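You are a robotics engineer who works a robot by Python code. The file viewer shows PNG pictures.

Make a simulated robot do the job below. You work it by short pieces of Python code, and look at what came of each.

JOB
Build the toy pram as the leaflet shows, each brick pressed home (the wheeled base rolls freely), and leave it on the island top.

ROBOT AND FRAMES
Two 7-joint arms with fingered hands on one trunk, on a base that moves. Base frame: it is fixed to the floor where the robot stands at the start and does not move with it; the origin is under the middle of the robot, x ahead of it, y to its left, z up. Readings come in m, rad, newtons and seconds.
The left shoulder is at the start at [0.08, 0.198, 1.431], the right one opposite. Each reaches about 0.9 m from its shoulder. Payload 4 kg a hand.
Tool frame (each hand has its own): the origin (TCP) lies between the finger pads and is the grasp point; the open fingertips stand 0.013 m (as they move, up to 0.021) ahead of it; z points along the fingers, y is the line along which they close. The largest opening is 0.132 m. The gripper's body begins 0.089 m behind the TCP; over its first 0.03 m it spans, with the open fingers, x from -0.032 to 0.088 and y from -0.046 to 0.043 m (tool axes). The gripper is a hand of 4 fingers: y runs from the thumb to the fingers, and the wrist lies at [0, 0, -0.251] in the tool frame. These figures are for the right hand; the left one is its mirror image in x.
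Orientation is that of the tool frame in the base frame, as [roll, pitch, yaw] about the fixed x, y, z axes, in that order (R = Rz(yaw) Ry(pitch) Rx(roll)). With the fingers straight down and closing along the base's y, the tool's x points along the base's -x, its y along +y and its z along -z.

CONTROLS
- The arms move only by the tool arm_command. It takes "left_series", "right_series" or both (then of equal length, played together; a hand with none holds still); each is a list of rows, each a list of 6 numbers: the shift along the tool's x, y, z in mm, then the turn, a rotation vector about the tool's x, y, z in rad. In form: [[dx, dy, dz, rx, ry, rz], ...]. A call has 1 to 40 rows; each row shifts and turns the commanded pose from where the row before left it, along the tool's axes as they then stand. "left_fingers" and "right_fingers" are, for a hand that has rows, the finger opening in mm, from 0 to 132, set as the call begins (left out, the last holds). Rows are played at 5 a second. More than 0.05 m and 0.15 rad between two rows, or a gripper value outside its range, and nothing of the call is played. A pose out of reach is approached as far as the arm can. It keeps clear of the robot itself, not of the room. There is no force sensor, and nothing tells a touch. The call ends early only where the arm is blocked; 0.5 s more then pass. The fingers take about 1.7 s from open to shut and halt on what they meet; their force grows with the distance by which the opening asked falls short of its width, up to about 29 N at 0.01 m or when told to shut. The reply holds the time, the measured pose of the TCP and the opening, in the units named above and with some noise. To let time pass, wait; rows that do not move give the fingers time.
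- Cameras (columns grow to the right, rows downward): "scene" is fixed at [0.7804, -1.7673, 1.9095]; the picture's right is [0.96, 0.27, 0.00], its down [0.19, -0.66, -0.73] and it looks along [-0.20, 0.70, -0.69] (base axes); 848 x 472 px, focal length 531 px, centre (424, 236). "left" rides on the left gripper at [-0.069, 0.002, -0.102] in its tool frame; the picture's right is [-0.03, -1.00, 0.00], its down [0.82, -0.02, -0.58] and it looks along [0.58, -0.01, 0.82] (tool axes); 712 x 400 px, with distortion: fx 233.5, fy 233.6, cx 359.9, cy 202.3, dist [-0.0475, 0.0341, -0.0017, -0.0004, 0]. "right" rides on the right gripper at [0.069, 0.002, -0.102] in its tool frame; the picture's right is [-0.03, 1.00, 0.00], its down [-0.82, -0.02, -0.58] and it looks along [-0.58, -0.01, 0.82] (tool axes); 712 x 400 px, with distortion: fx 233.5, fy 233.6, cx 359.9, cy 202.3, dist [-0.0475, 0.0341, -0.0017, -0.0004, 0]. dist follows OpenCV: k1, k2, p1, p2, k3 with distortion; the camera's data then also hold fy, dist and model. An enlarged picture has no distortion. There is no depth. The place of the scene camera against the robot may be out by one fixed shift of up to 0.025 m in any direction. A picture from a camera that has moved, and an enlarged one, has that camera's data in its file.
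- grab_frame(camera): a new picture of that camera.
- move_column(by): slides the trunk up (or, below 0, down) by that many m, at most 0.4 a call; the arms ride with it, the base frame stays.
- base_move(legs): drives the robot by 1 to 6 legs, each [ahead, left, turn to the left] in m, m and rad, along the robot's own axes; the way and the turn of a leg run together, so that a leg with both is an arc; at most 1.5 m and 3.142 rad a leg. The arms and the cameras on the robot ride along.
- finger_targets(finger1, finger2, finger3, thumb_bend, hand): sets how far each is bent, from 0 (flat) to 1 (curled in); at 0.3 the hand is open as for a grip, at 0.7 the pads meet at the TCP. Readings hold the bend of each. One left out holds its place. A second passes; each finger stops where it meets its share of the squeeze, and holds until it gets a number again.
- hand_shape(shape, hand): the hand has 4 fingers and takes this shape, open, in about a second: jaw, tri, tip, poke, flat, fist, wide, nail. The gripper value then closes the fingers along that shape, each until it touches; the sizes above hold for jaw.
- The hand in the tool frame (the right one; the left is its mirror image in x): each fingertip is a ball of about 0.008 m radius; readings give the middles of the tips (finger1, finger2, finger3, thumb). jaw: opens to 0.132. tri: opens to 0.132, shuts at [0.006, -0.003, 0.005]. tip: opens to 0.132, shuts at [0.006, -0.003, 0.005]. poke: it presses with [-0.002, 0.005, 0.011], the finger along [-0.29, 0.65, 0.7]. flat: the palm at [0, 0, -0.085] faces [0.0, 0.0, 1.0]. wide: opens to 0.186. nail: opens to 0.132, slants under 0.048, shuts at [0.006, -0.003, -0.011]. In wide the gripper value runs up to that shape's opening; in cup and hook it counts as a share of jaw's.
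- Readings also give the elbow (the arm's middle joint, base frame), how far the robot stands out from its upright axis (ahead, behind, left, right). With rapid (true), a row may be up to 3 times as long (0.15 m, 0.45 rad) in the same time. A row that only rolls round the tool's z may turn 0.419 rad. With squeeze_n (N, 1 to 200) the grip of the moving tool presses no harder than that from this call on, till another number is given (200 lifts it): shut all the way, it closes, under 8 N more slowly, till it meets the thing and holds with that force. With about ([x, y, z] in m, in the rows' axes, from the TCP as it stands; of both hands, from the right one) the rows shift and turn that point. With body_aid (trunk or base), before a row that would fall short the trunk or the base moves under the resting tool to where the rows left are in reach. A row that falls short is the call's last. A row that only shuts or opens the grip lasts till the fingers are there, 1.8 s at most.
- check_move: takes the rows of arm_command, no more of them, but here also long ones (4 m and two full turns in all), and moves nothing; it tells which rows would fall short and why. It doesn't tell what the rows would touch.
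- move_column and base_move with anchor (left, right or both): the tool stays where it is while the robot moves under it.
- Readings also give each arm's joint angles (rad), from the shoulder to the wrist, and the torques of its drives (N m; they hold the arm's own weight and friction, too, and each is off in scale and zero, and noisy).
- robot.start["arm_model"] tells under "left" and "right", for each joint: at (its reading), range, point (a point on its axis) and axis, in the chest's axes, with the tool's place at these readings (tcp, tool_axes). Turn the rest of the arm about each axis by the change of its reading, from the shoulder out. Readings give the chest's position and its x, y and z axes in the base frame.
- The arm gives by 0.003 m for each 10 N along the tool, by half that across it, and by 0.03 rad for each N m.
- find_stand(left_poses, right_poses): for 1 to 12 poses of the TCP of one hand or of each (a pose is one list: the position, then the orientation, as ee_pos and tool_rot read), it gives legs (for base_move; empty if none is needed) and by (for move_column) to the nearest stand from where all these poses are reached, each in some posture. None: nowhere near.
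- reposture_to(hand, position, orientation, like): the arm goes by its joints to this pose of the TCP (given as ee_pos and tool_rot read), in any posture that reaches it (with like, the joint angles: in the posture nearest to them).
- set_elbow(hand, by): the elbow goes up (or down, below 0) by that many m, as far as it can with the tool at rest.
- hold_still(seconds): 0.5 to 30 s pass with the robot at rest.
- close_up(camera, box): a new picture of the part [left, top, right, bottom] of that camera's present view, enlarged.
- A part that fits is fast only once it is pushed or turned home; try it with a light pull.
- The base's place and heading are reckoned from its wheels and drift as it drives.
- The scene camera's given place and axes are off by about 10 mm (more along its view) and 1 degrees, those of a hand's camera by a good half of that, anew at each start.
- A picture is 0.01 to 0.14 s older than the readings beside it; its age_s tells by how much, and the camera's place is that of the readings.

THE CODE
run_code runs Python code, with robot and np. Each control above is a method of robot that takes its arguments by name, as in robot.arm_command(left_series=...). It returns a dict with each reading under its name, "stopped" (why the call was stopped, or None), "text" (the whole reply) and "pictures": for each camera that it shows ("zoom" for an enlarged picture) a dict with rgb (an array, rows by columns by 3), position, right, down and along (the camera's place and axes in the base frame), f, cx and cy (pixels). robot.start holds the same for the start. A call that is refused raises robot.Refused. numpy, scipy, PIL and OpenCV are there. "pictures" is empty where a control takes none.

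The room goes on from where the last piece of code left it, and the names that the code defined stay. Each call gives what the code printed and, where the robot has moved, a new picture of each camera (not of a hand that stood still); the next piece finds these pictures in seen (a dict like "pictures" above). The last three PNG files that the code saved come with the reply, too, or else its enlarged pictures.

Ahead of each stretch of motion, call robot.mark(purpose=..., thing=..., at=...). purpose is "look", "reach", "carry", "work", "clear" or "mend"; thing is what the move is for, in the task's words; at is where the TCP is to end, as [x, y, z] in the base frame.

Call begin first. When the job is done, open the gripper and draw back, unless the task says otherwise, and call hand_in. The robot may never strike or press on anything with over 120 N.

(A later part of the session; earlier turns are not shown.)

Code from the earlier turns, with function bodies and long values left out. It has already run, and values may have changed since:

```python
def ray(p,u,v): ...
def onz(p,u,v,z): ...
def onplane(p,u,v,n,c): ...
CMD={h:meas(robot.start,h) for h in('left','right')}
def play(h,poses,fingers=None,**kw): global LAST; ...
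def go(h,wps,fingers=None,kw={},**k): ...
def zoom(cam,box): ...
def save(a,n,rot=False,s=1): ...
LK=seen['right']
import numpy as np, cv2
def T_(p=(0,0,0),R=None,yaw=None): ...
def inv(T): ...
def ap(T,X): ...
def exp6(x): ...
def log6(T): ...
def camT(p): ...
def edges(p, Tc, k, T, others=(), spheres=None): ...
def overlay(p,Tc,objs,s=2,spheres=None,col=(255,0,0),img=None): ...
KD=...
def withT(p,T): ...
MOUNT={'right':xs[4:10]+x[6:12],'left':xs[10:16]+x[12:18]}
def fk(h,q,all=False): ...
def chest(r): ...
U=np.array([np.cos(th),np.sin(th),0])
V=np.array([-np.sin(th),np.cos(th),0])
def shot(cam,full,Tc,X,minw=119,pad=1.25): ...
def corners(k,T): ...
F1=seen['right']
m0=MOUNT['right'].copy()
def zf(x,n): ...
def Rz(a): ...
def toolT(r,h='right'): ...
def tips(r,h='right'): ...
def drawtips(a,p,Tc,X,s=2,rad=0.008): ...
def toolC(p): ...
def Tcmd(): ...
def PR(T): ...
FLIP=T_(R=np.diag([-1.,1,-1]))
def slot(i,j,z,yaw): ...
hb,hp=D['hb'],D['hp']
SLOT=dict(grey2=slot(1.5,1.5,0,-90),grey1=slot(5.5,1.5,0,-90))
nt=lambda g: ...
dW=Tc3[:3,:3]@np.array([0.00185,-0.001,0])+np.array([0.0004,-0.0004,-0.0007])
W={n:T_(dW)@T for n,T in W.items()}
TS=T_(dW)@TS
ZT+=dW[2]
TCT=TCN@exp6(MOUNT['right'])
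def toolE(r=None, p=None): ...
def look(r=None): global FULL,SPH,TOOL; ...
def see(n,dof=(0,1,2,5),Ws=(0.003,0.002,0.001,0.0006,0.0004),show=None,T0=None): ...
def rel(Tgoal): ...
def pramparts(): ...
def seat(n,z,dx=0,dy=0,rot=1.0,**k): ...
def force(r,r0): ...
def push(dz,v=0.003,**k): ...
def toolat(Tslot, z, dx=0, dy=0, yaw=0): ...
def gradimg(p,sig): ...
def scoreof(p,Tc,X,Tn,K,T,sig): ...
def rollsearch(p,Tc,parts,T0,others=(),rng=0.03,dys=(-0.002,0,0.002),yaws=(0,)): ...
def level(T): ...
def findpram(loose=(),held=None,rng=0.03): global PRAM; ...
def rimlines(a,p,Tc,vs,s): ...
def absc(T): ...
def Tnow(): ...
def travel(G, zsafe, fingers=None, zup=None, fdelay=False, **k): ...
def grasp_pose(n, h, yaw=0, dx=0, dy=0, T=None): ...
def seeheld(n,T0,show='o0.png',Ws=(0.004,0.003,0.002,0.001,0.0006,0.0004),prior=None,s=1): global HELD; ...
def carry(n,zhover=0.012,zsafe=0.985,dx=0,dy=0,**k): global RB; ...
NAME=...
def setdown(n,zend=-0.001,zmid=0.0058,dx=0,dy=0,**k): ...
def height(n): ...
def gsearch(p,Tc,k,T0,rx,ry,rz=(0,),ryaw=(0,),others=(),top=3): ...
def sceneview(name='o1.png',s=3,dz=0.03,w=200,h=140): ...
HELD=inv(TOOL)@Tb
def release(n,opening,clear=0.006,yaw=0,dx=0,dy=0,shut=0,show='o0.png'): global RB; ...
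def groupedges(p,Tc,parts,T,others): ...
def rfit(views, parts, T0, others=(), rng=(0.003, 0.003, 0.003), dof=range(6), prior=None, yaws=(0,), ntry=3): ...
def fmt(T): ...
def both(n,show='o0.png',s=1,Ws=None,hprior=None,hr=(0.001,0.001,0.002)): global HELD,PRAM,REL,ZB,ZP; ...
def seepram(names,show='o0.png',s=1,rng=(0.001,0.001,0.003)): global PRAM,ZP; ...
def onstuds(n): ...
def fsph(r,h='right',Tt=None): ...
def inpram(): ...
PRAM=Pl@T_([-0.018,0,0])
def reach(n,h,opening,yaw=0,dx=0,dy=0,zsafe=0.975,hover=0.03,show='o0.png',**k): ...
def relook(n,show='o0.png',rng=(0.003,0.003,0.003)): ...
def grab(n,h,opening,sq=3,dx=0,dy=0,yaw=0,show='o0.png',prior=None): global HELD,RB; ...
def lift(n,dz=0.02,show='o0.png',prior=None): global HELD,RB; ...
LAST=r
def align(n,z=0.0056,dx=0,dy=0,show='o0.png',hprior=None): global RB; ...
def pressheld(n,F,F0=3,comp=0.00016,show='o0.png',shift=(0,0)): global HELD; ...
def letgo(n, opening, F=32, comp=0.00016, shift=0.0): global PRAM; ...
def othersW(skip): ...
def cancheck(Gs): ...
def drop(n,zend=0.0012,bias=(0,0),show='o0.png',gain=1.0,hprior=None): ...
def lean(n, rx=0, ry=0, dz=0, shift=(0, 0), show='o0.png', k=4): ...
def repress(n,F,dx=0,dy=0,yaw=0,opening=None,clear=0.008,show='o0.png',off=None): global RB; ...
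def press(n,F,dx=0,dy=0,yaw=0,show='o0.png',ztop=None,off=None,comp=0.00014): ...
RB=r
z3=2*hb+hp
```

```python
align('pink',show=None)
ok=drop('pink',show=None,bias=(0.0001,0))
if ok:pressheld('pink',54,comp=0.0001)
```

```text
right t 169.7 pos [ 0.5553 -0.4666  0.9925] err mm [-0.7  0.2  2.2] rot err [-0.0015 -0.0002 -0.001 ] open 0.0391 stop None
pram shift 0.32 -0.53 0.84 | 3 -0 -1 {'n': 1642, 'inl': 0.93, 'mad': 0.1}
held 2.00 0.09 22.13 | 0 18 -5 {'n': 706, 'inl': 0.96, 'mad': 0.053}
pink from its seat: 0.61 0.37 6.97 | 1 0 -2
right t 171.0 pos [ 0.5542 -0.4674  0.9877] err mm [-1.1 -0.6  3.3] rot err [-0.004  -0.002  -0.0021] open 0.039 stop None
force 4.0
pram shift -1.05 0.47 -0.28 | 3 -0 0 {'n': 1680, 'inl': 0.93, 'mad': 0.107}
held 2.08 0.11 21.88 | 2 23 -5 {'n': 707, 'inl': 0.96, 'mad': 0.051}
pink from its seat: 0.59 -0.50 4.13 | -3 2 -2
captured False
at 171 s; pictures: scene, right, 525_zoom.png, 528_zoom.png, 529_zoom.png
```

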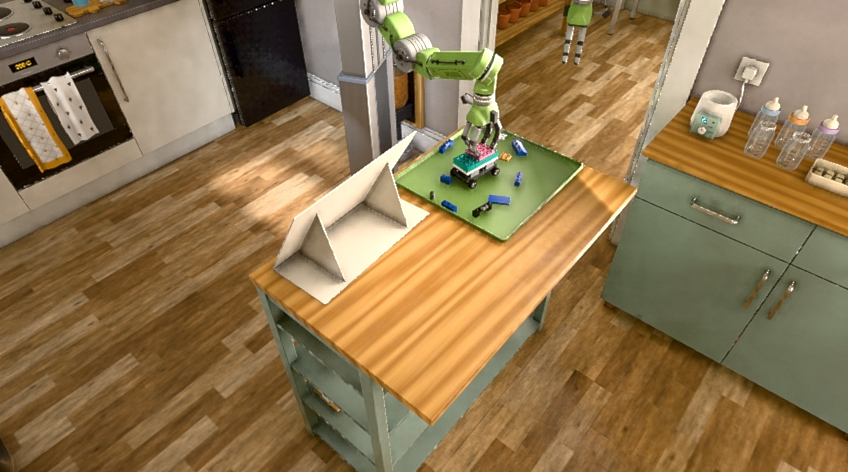

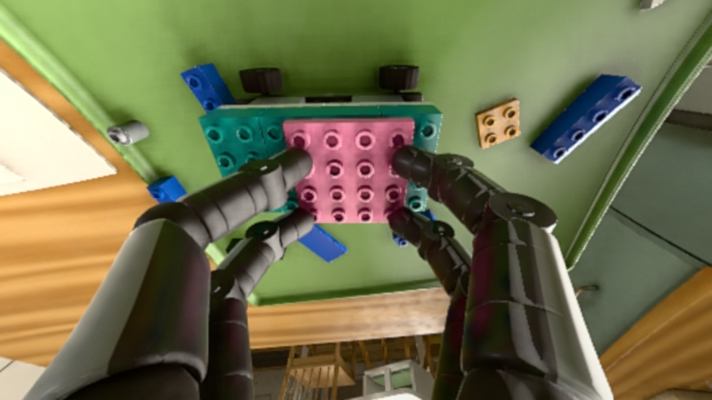

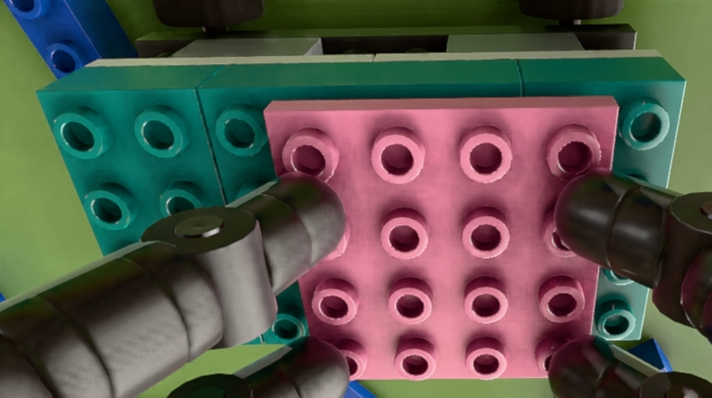

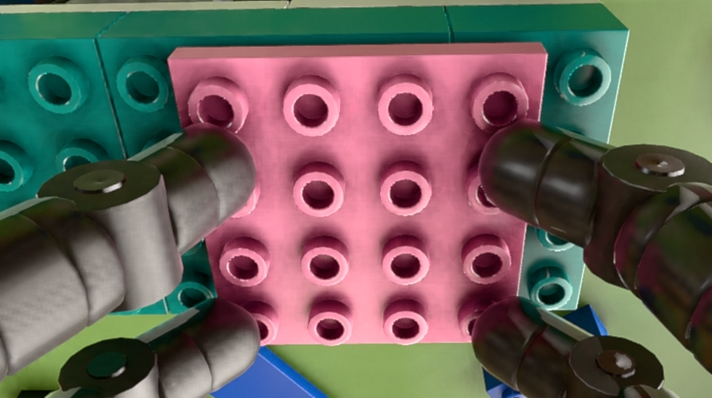

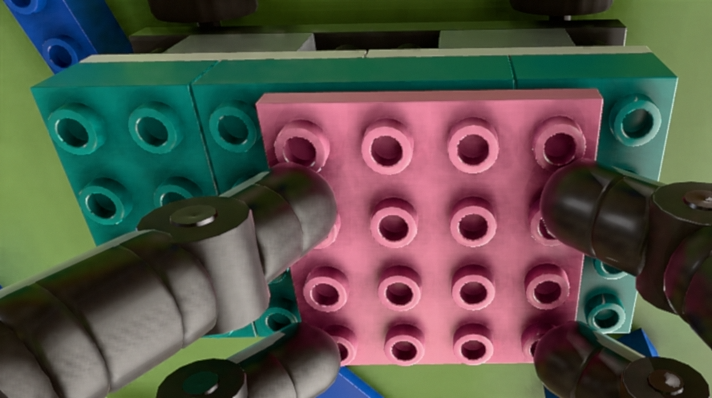

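```python
def nudge(n,up=0.0036,hprior=None):
    global RB
    e=log6(REL);S=PRAM@SLOT[n];p_,R_=CMD['right'];sh=-(S[:3,0]*e[0]+S[:3,1]*e[1]);R2=Rz(-e[5])@R_ if KD[n]!='round' else R_
    r=play('right',[(p_+[0,0,up],R_),(p_+[0,0,up]+sh,R2)]);RB=r
    look();both(n,show=None,hprior=hprior)
nudge('pink');ok=drop('pink',zend=0.0016)
if ok:pressheld('pink',54,comp=0.0001)
```

```text
right t 171.9 pos [ 0.5534 -0.4643  0.9899] err mm [-1.7  1.7  1.9] rot err [-0.0008  0.0006 -0.0051] open 0.0387 stop None
pram shift 0.89 0.15 -0.52 | 2 -0 -2 {'n': 1782, 'inl': 0.93, 'mad': 0.104}
held 2.05 0.19 22.10 | 5 23 -4 {'n': 707, 'inl': 0.96, 'mad': 0.049}
pink from its seat: -0.71 0.05 5.16 | -4 6 -0
right t 172.9 pos [ 0.5542 -0.4672  0.9878] err mm [-1.3 -0.7  3.6] rot err [ 0.0018 -0.004   0.0026] open 0.0386 stop None
force 2.0
pram shift -0.29 -1.30 -0.05 | 2 -1 6 {'n': 1748, 'inl': 0.94, 'mad': 0.106}
held 2.14 0.21 21.98 | 6 27 -3 {'n': 707, 'inl': 0.96, 'mad': 0.052}
pink from its seat: -0.10 0.06 3.57 | 1 4 -0
captured True
right t 174.5 pos [ 0.5535 -0.4685  0.9832] err mm [ 0.8  2.2 31.1] rot err [-0.0152 -0.024   0.0036] open 0.0426 stop None
force 46.0 tips [[18.0, 29.7, 4.3], [-18.0, 30.6, 3.5], [-17.6, -27.2, 3.6], [18.6, -23.7, 3.5]]
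roll search: dx -1 dy 0 mm, score 0.448; next best 0.316 at -17
pram shift 0.28 -0.16 0.93 | 4 0 0 {'n': 1763, 'inl': 0.94, 'mad': 0.108}
pink from its seat: -0.07 0.06 -0.04 | -1 -2 -0 {'n': 704, 'inl': 0.97, 'mad': 0.052}
tips middle over the pram [16.8 -1.3 60.4]
at 175 s; pictures: scene, right, left, o0.png
```

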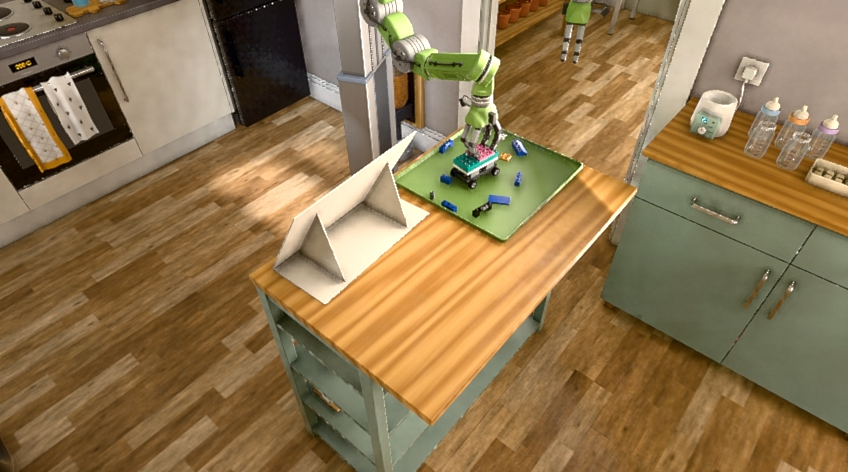

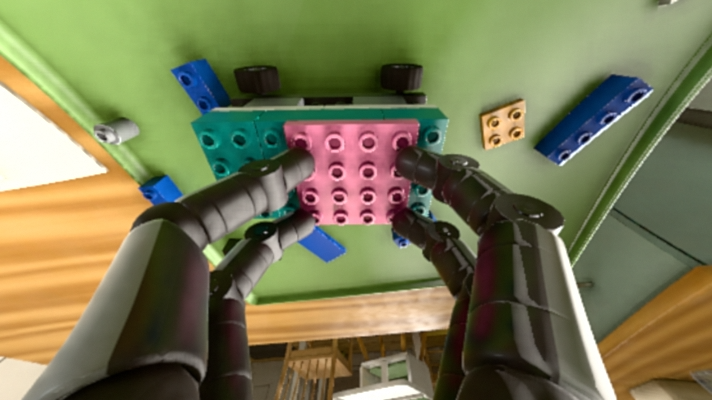

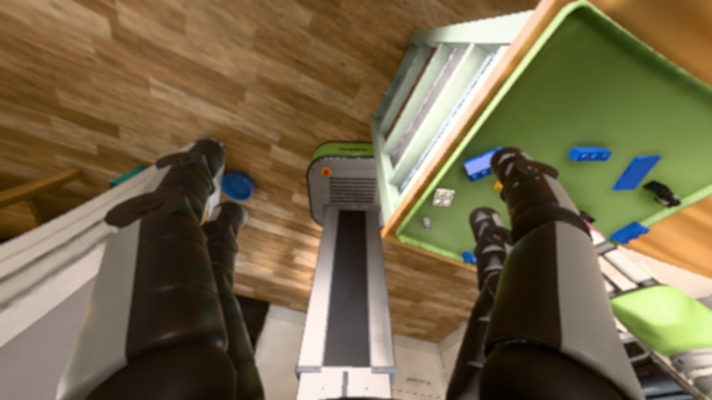

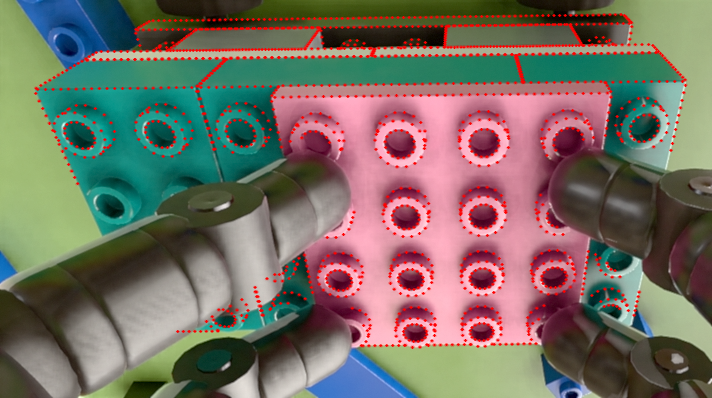

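```python
W['w22']=W['w22']@T_(yaw=-np.pi/2)
letgo('pink',50,F=46,comp=0.00008);inpram()
T=reach('w22',0.0142,19,dx=0.018,zsafe=1.0,hover=0.022)
```

```text
right t 175.5 pos [ 0.5543 -0.4674  0.9838] err mm [-0.5  0.3  3.7] rot err [-0.0021 -0.0026 -0.0015] open 0.0399 stop None
right t 176.8 pos [ 0.5538 -0.4678  0.9842] err mm [-1.  -0.1  4.1] rot err [-0.0049 -0.0032 -0.0055] open 0.0501 stop None
round1 x 185..207 y 141..163 yaw 1
w22 x 188..231 y 70..113 yaw -95
barch x -6..59 y 149..181 yaw 72
slope x 175..233 y -34..37 yaw 119
orange x 117..159 y -19..23 yaw -11
b12 x -102..-78 y 17..51 yaw -17
b13a x 55..103 y -129..-89 yaw 90
round2 x -182..-160 y -8..15 yaw -75
b13b x -179..-156 y -92..-42 yaw -25
tile x -62..3 y -170..-100 yaw 5
karch x -136..-72 y -147..-130 yaw 55
right t 179.7 pos [ 0.5826 -0.2717  0.9261] err mm [-0.6  1.6  0.9] rot err [-0.0019 -0.0012 -0.0026] open 0.0187 stop None
w22 shift -0.28 -0.96 -0.33 | 0 0 7 {'n': 243, 'inl': 0.94, 'mad': 0.064} in tool [18.  -1.2 40.3]
at 180 s; pictures: scene, right, left, o0.png
```

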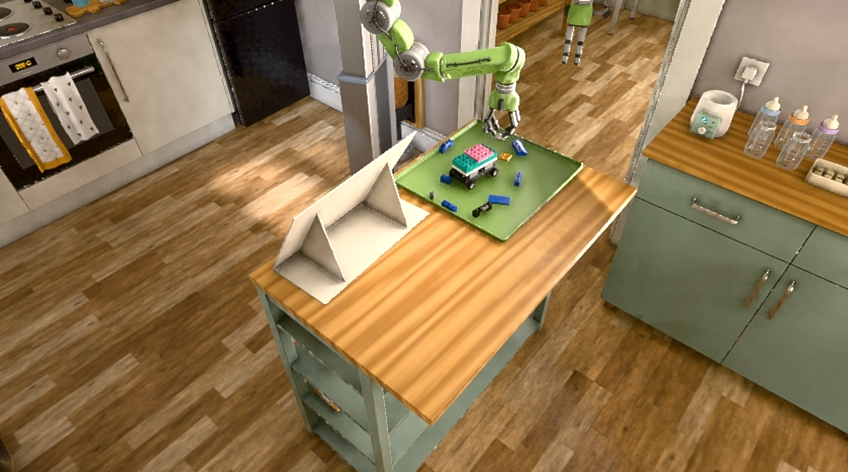

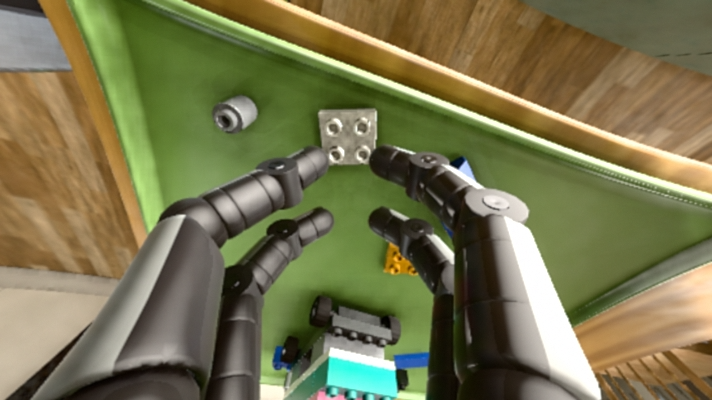

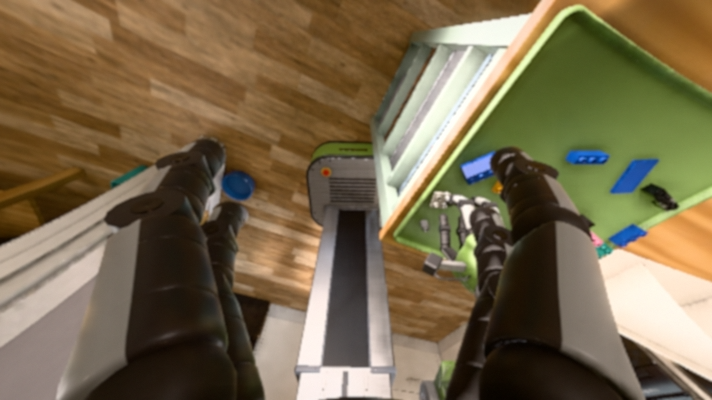

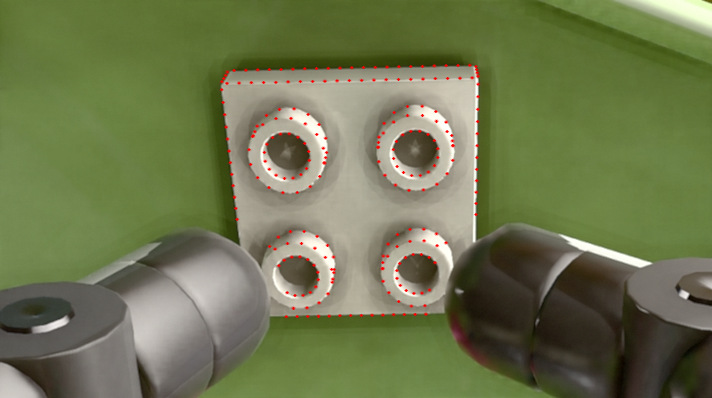

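```python
grab('w22',0.0142,0,sq=3,dx=0.018,show=None)
ok=lift('w22',0.016)
```

```text
right t 181.3 pos [ 0.5804 -0.2726  0.9048] err mm [-1.7  0.6  0.8] rot err [-0.0018 -0.0003 -0.0058] open 0.0187 stop None
force 0.1 tips z [4.9 4.9 4.3 4.9]
right t 182.2 pos [ 0.5805 -0.2726  0.9048] err mm [-1.6  0.6  0.8] rot err [-0.0018 -0.0003 -0.0058] open 0.0112 stop None
force 0.4 tips [[18.6, 17.1, 4.9], [-17.7, 8.1, 5.3], [-19.1, -8.5, 5.5], [17.9, -15.1, 4.9]]
held 18.35 -0.56 19.43 | -2 1 -22 {'n': 217, 'inl': 0.95, 'mad': 0.064}
right t 183.1 pos [ 0.5808 -0.2726  0.9206] err mm [-1.3  0.6  0.6] rot err [-0.0009 -0.0006  0.0022] open 0.0015 stop None
tips [[18.3, 9.8, 5.5], [-18.3, 5.8, 6.5], [-18.3, -7.5, 6.4], [17.3, -9.9, 5.6]]
held 21.27 0.16 21.63 | -79 22 -33 {'n': 170, 'inl': 0.82, 'mad': 0.074}
at 183 s; pictures: scene, right, o0.png
```

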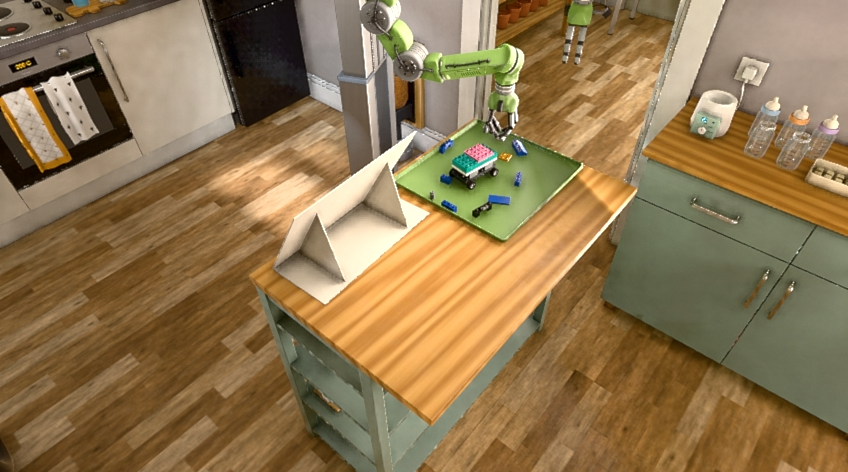

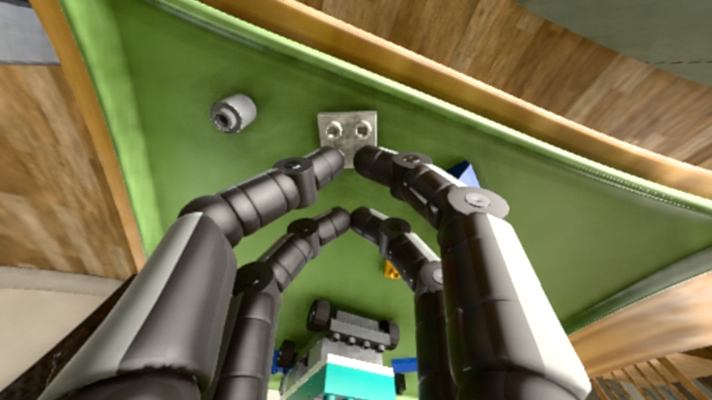

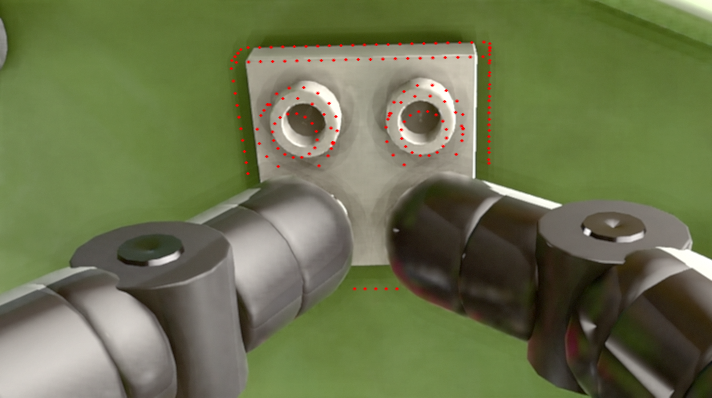

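```python
T=relook('w22',show=None)
robot.mark(purpose='mend',thing=NAME['w22'],at=grasp_pose('w22',0.016,dx=0.018)[:3,3].tolist())
r=play('right',[CMD['right']],fingers=17,squeeze_n=8)
look();T=relook('w22',show=None)
grab('w22',0.0162,0,sq=5,dx=0.018)
```

```text
w22 shift 0.50 -1.50 -0.54 | 0 0 19 {'n': 162, 'inl': 0.93, 'mad': 0.065} in tool [17.8 -1.1 35.8]
right t 183.9 pos [ 0.5807 -0.2726  0.9203] err mm [-1.4  0.6  0.3] rot err [-0.0009 -0.0006  0.0022] open 0.0169 stop None
w22 shift 0.03 -0.02 -0.23 | 0 0 -2 {'n': 233, 'inl': 0.94, 'mad': 0.062} in tool [17.7 -1.  35.7]
right t 184.6 pos [ 0.5801 -0.2739  0.9058] err mm [-1.1 -0.5  0.3] rot err [ 0.001   0.0042 -0.004 ] open 0.017 stop None
force -0.8 tips z [5.2 5.6 5.8 4.6]
right t 185.7 pos [ 0.5803 -0.2737  0.9062] err mm [-0.9 -0.3  0.7] rot err [ 0.0009  0.0022 -0.004 ] open 0.0022 stop None
force 0.8 tips [[17.2, 12.8, 4.4], [-18.4, 8.2, 4.3], [-17.4, -5.7, 5.7], [17.9, -9.1, 4.9]]
held 17.74 0.44 21.51 | -3 -4 -10 {'n': 157, 'inl': 0.94, 'mad': 0.079}
at 186 s; pictures: scene, right, o0.png
```

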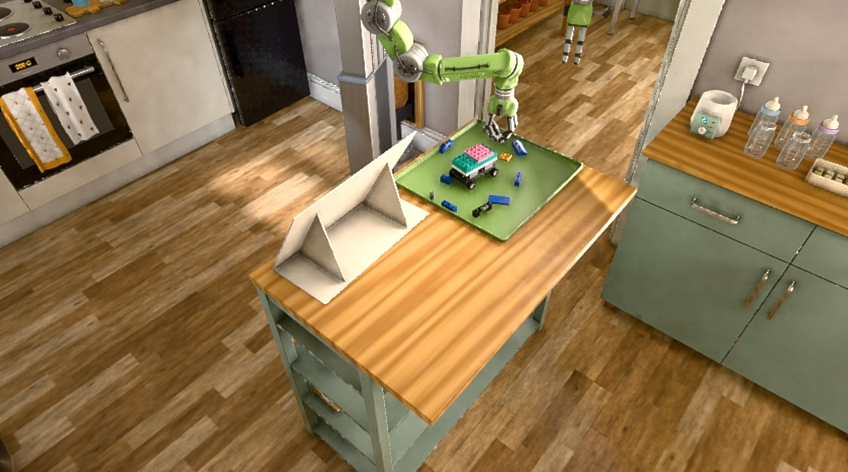

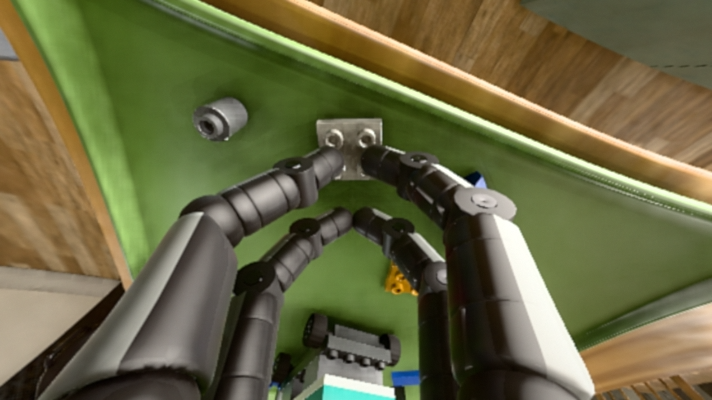

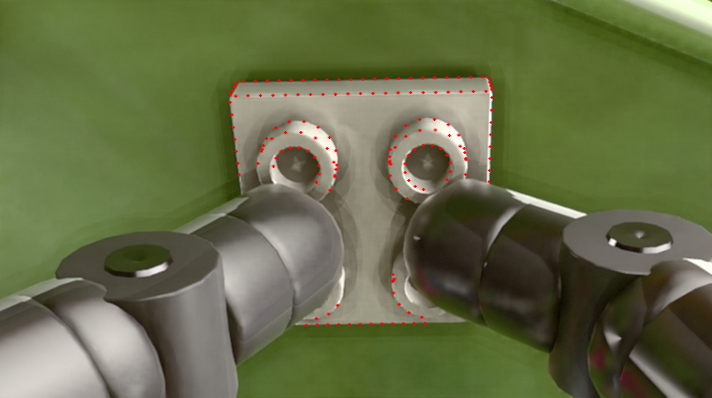

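```python
def lift(n,dz=0.02,show='o0.png',prior=None):
    global HELD,RB
    robot.mark(purpose='carry',thing=NAME[n],at=(level(PRAM)@SLOT[n]@inv(HELD))[:3,3].tolist());Tw=TOOL@HELD
    r=go('right',[(CMD['right'][0]+[0,0,dz],CMD['right'][1])],v=0.008,vstart=0.004,vend=0.008);RB=r;print('tips',(np.array(r['right_fingertips'])*1000).round(1).tolist())
    look();Tc=TOOL@TCT;k=KD[n];p=shot('right',FULL,Tc,np.r_[corners(k,TOOL@HELD),corners(k,Tw)],pad=1.3)
    T,info=rfit([(p,Tc)],[(k,np.eye(4))],TOOL@HELD,dof=range(5 if k=='round' else 6),rng=(0.002,0.002,0.003),prior=prior)
    T2,info2=rfit([(p,Tc)],[(k,np.eye(4))],level(Tw),dof=(0,1,2) if k=='round' else (0,1,2,5),rng=(0.003,0.003,0.002))
    sc=lambda T:float(scoreof(p,Tc,*edges(p,Tc,k,T,(),SPH),T,1.0).mean())
    s1,s2=sc(T),sc(T2);ok=s1>s2 and info.get('inl',0)>0.75 and T[2,3]-Tw[2,3]>dz*0.6;print('held',ok,'scores %.2f / on the tray %.2f'%(s1,s2))
    if ok:HELD=inv(TOOL)@T;print('held',fmt(T_(HELD[:3,3],HELD[:3,:3]@FLIP[:3,:3])),info)
    else:W[n]=T2
    if show:save(overlay(p,Tc,[(k,T if ok else T2)],spheres=SPH,s=1),show)
    return ok
ok=lift('w22',0.016)
```

```text
right t 186.8 pos [ 0.5816 -0.2742  0.9221] err mm [ 0.4 -0.8  0.6] rot err [ 0.0009  0.0022 -0.004 ] open 0.0035 stop None
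tips [[17.2, 12.8, 4.4], [-17.1, 7.7, 5.3], [-18.8, -5.3, 4.8], [17.8, -8.6, 5.8]]
held True scores 0.61 / on the tray 0.27
held 17.75 1.00 21.32 | -28 11 -18 {'n': 151, 'inl': 0.96, 'mad': 0.053}
at 187 s; pictures: scene, right, o0.png
```

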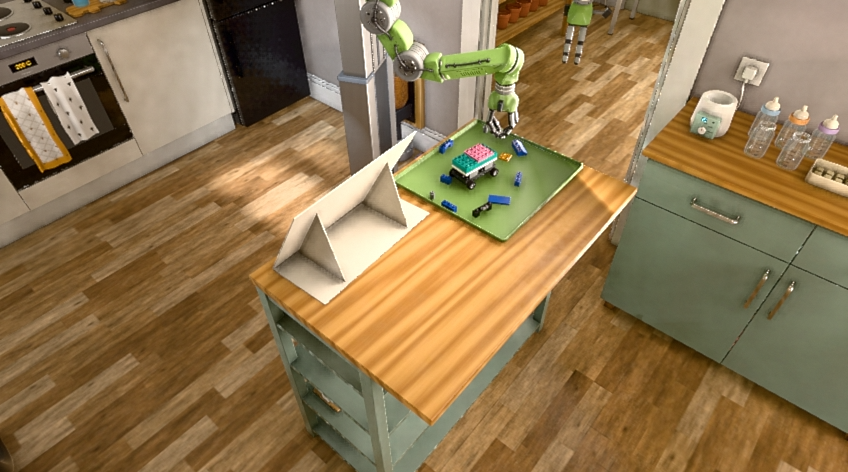

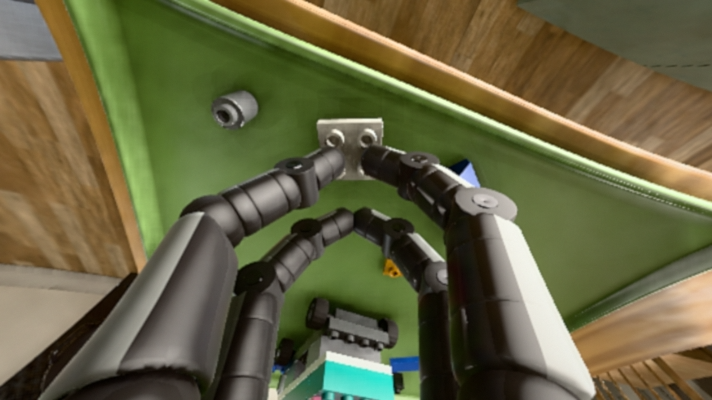

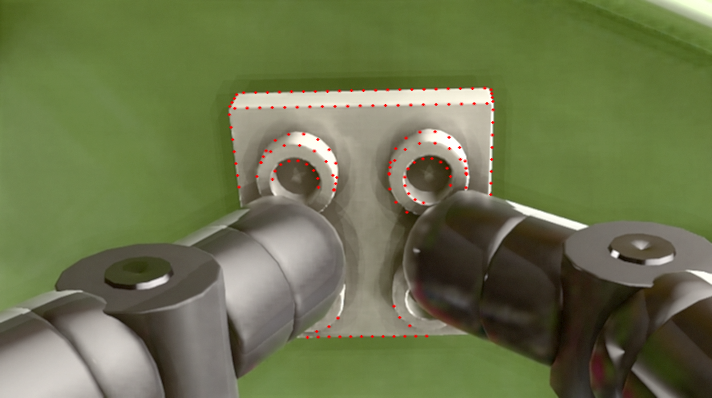

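```python
r=carry('w22',zhover=0.0115,zsafe=1.008,v=0.03,dy=-0.005);del W['w22']
HP=[1,1,1,.03,.03,1]
look();findpram(held='w22',rng=0.02);both('w22',hprior=HP)
```

```text
right t 189.9 pos [ 0.5378 -0.5226  0.9965] err mm [-1.4 -0.8  2.3] rot err [ 0.003  -0.0029  0.0024] open 0.003 stop None
tips [12.8  4.4  7.7  5.3 -5.3  4.8 -8.6  5.8]
roll search: dx -6 dy 0 mm, score 0.407; next best 0.312 at -21
pram shift 0.14 0.84 0.11 | 3 -0 -2 {'n': 2016, 'inl': 0.95, 'mad': 0.081}
held 17.72 0.99 21.30 | -18 3 -15 {'n': 151, 'inl': 0.99, 'mad': 0.045}
w22 from its seat: 1.26 -0.95 11.69 | -7 -10 -2
at 190 s; pictures: scene, right, o0.png
```

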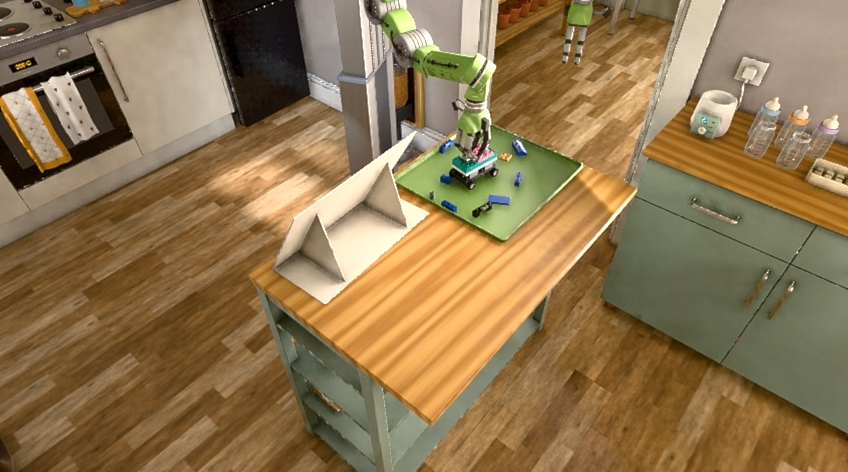

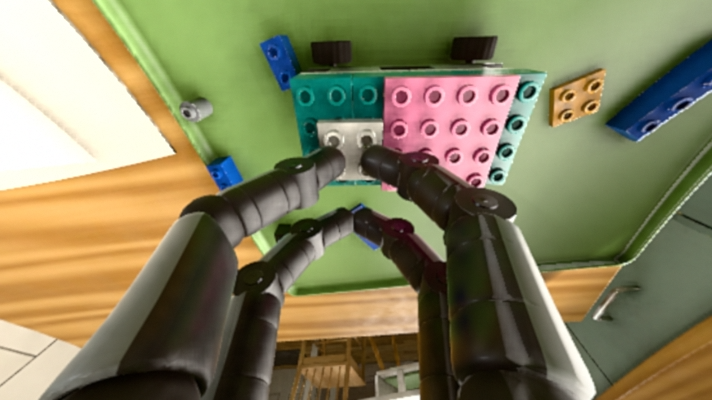

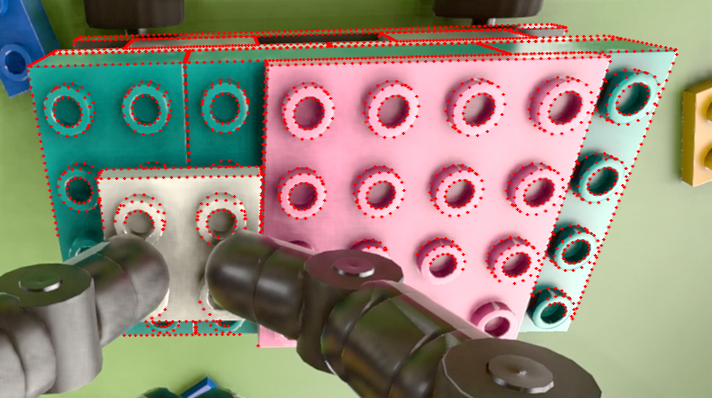

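```python
align('w22',dy=-0.001,show=None,hprior=HP)
ok=drop('w22',hprior=HP)
if ok:pressheld('w22',22,comp=0.0)
```

```text
right t 190.7 pos [ 0.5366 -0.5229  0.99  ] err mm [-1.6 -1.5  2. ] rot err [ 0.0008 -0.0044 -0.0012] open 0.003 stop None
pram shift 0.05 -0.30 -0.29 | 4 0 -1 {'n': 2045, 'inl': 0.94, 'mad': 0.082}
held 17.69 0.95 21.38 | -14 1 -13 {'n': 151, 'inl': 0.97, 'mad': 0.051}
w22 from its seat: 0.04 -1.03 5.62 | -5 -5 -4
right t 191.6 pos [ 0.5371 -0.5201  0.9866] err mm [-1.7  0.5  3.3] rot err [ 0.0039 -0.0048 -0.002 ] open 0.0033 stop None
force 4.9
pram shift 1.60 0.48 -0.48 | 2 -1 -2 {'n': 2031, 'inl': 0.94, 'mad': 0.078}
held 17.52 0.92 21.07 | -13 -13 -14 {'n': 152, 'inl': 0.98, 'mad': 0.056}
w22 from its seat: 0.09 0.00 2.92 | -0 -11 2
captured True
right t 193.0 pos [ 0.538  -0.5207  0.9816] err mm [-0.8 -0.1 11.9] rot err [ 0.0006 -0.0061 -0.004 ] open 0.0057 stop None
force 17.7 tips [[18.0, 13.7, 3.3], [-17.1, 7.7, 5.3], [-18.8, -5.3, 4.8], [18.0, -9.5, 3.9]]
roll search: dx -1 dy 0 mm, score 0.399; next best 0.311 at -16
pram shift 0.58 -0.17 0.25 | 2 -1 -1 {'n': 2106, 'inl': 0.94, 'mad': 0.085}
w22 from its seat: 0.21 -0.05 -0.44 | 1 -5 2 {'n': 158, 'inl': 0.99, 'mad': 0.057}
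tips middle over the pram [-31.4 -17.8  59.4]
at 193 s; pictures: scene, right, o0.png
```

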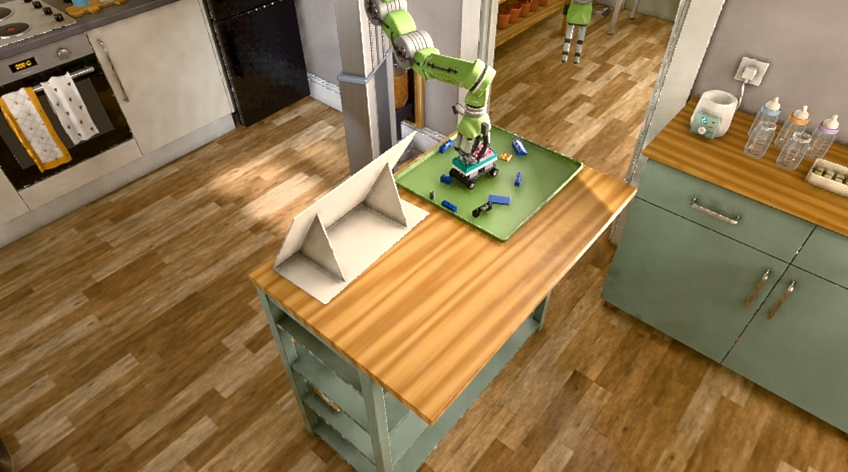

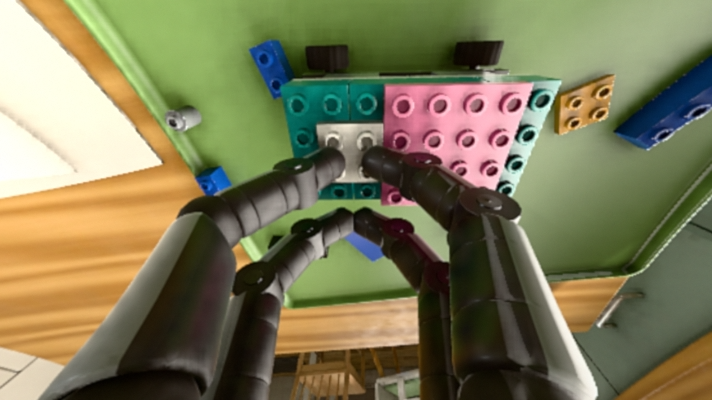

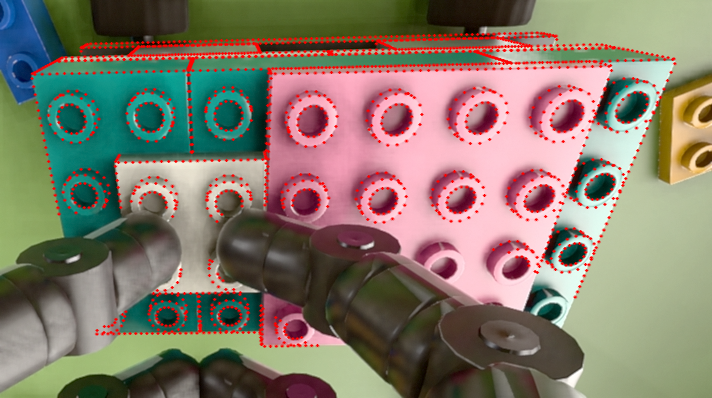

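```python
zc=zoom('scene',[380,40,540,150]);a=overlay(zc,TS,[],s=1.6)
Tt_,pts=fk('right',LAST['right_joint angles'],True);Ch=chest(LAST);pts=ap(Ch,pts);print(pts.round(3),TOOL[:3,3])
for X,rad in ((pts[5],0.05),(pts[4],0.04),(pts[6],0.04)):drawtips(a,zc,TS,[X],s=1.6,rad=rad)
save(a,'o0.png')
zc2=zoom('scene',[360,105,502,184]);save(zc2,'o1.png',s=1.2)
LKc=withT(LK,T_(dW+[0.002,0.001,0])@camT(LK)@exp6(MOUNT['right']))
print({k:v for k,v in zc2.items() if k in('f','cx','cy')})
```

```text
[[ 0.231 -0.269  1.533]
 [ 0.231 -0.269  1.433]
 [ 0.183 -0.231  1.277]
 [ 0.301 -0.325  1.195]
 [ 0.382 -0.39   1.184]
 [ 0.539 -0.516  1.233]
 [ 0.538 -0.517  1.163]] [ 0.53793676 -0.52084817  0.98145255]
{'f': 3173.2, 'cx': 382.2, 'cy': 782.4}
at 193 s; pictures: o0.png, o1.png
```

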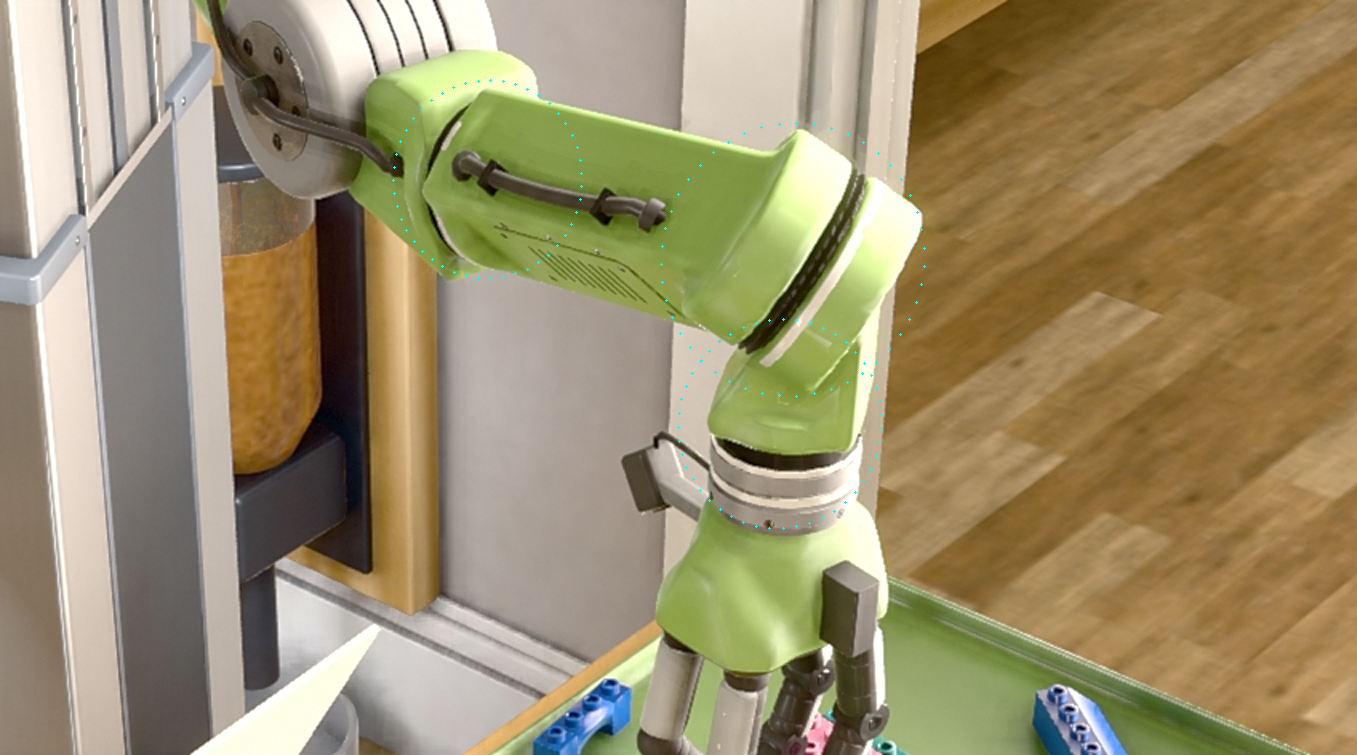

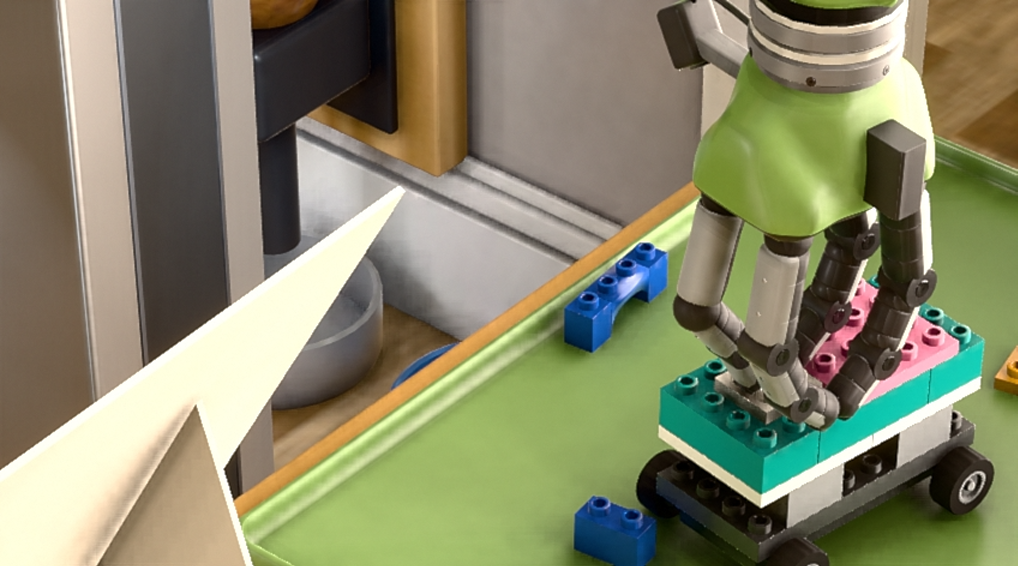

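```python
X=onz(withT(F1,T_(dW)@camT(F1)@exp6(m0)),202,66,ZT-0.002);print('stand base corner',X@U,X@V)
o,d1=ray(LKc,547,10);_,d2=ray(LKc,541,150);nrm=np.cross(d1,d2)
CORNER=onplane(withT(zc2,TS),402/1.2,187/1.2,nrm,nrm@o);print('top corner',CORNER,CORNER@U,CORNER@V)
def gp(n,h,yaw=0,off=0.018,at=(0,0)): return W[n]@T_([at[0],at[1],h+0.005],yaw=yaw)@T_([off,0,0])@FLIP
def reach2(n,G,opening,zsafe,hover=0.022,show='o0.png',**k):
    robot.mark(purpose='reach',thing=NAME[n],at=G[:3,3].tolist())
    r=travel(T_([0,0,hover])@G,zsafe,fingers=opening,**k);look();return relook(n,show)
def grab2(n,G,opening,sq=5,show='o0.png'):
    global RB,HELD
    RB=LAST
    r=go('right',[rel(G)],v=0.016,vend=0.004,vstart=0.01,acc=0.005)
    r=play('right',[CMD['right']],fingers=opening,squeeze_n=sq);print('force',force(r,RB),'tips',(np.array(r['right_fingertips'])*1000).round(1).tolist())
    look();Tc=TOOL@TCT;k=KD[n];p=shot('right',FULL,Tc,corners(k,W[n]),pad=1.5)
    T,info=rfit([(p,Tc)],[(k,np.eye(4))],W[n],dof=range(5 if k=='round' else 6),rng=(0.004,0.004,0.003),prior=[1,1,1,.03,.03,1])
    HELD=inv(TOOL)@T;print('held',fmt(T_(HELD[:3,3],HELD[:3,:3]@FLIP[:3,:3])),info)
    if show:save(overlay(p,Tc,[(k,T)],spheres=SPH,s=1),show)
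z4=z3+hb;z5=z4+hb
SLOT.update(b13a=slot(1,3,z3,0),b12=slot(0,1.5,z3,-90),b13b=slot(1,0,z3,0))
letgo('w22',19,F=18,comp=0.0,shift=0.022)
T=reach2('b13a',gp('b13a',0.029,yaw=-np.pi/2),33,zsafe=1.0)
```

```text
stand base corner 0.6965178340756853 -0.4446038414003907
top corner [ 0.41860668 -0.67028672  1.14568676] 0.6534992821160399 -0.4443585535184225
right t 194.1 pos [ 0.5499 -0.5017  0.9822] err mm [-1.1  0.6  3. ] rot err [ 0.0037  0.0002 -0.003 ] open 0.0045 stop None
right t 195.5 pos [ 0.5496 -0.5016  0.9822] err mm [-1.4  0.7  3. ] rot err [ 0.0025 -0.005  -0.005 ] open 0.0191 stop None
right t 197.5 pos [ 0.6953 -0.4751  0.9422] err mm [-2.4 -0.3  2.2] rot err [-0.0016  0.001   0.    ] open 0.0321 stop None
b13a shift -0.06 -0.02 -0.89 | 0 0 3 {'n': 263, 'inl': 0.98, 'mad': 0.065} in tool [16.6  0.8 57.5]
at 198 s; pictures: scene, right, o0.png
```

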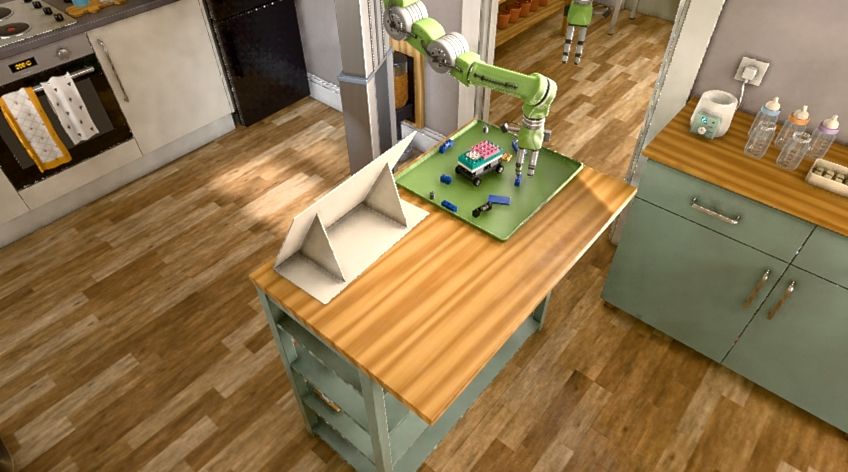

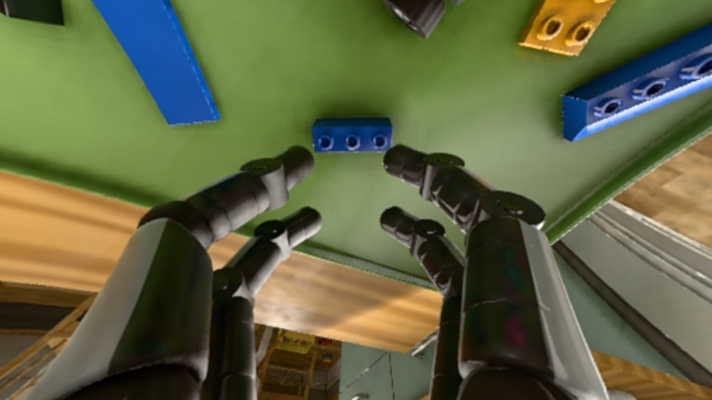

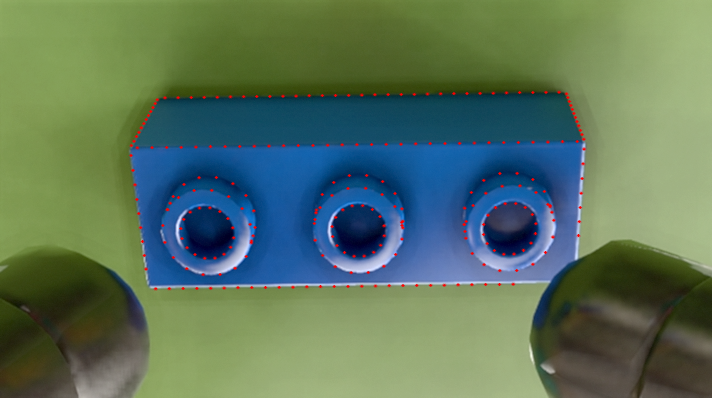

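```python
grab2('b13a',gp('b13a',0.0288,yaw=-np.pi/2),0,sq=5,show=None)
ok=lift('b13a',0.016,prior=[1,1,1,.1,.1,1])
```

```text
right t 198.6 pos [ 0.6989 -0.4748  0.9192] err mm [-0.1 -0.9  2.9] rot err [-0.0029 -0.0039  0.0019] open 0.0322 stop None
right t 199.3 pos [ 0.6989 -0.4751  0.9191] err mm [-0.1 -1.2  2.8] rot err [-0.0029 -0.0039  0.0019] open 0.0258 stop None
force 2.4 tips [[18.2, 25.4, 4.3], [-18.6, 16.1, 5.9], [-18.7, -16.9, 5.3], [17.9, -24.2, 6.0]]
held 19.63 1.23 34.10 | -3 1 -1567 {'n': 220, 'inl': 0.94, 'mad': 0.035}
right t 200.4 pos [ 0.6977 -0.4741  0.9359] err mm [-1.3 -0.2  3.6] rot err [-0.0028 -0.0059  0.0019] open 0.0109 stop None
tips [[18.1, 19.4, 4.6], [-17.4, 5.8, 5.9], [-18.0, -6.9, 5.9], [17.9, -17.2, 5.3]]
held False scores 0.27 / on the tray 0.63
at 201 s; pictures: scene, right, o0.png
```

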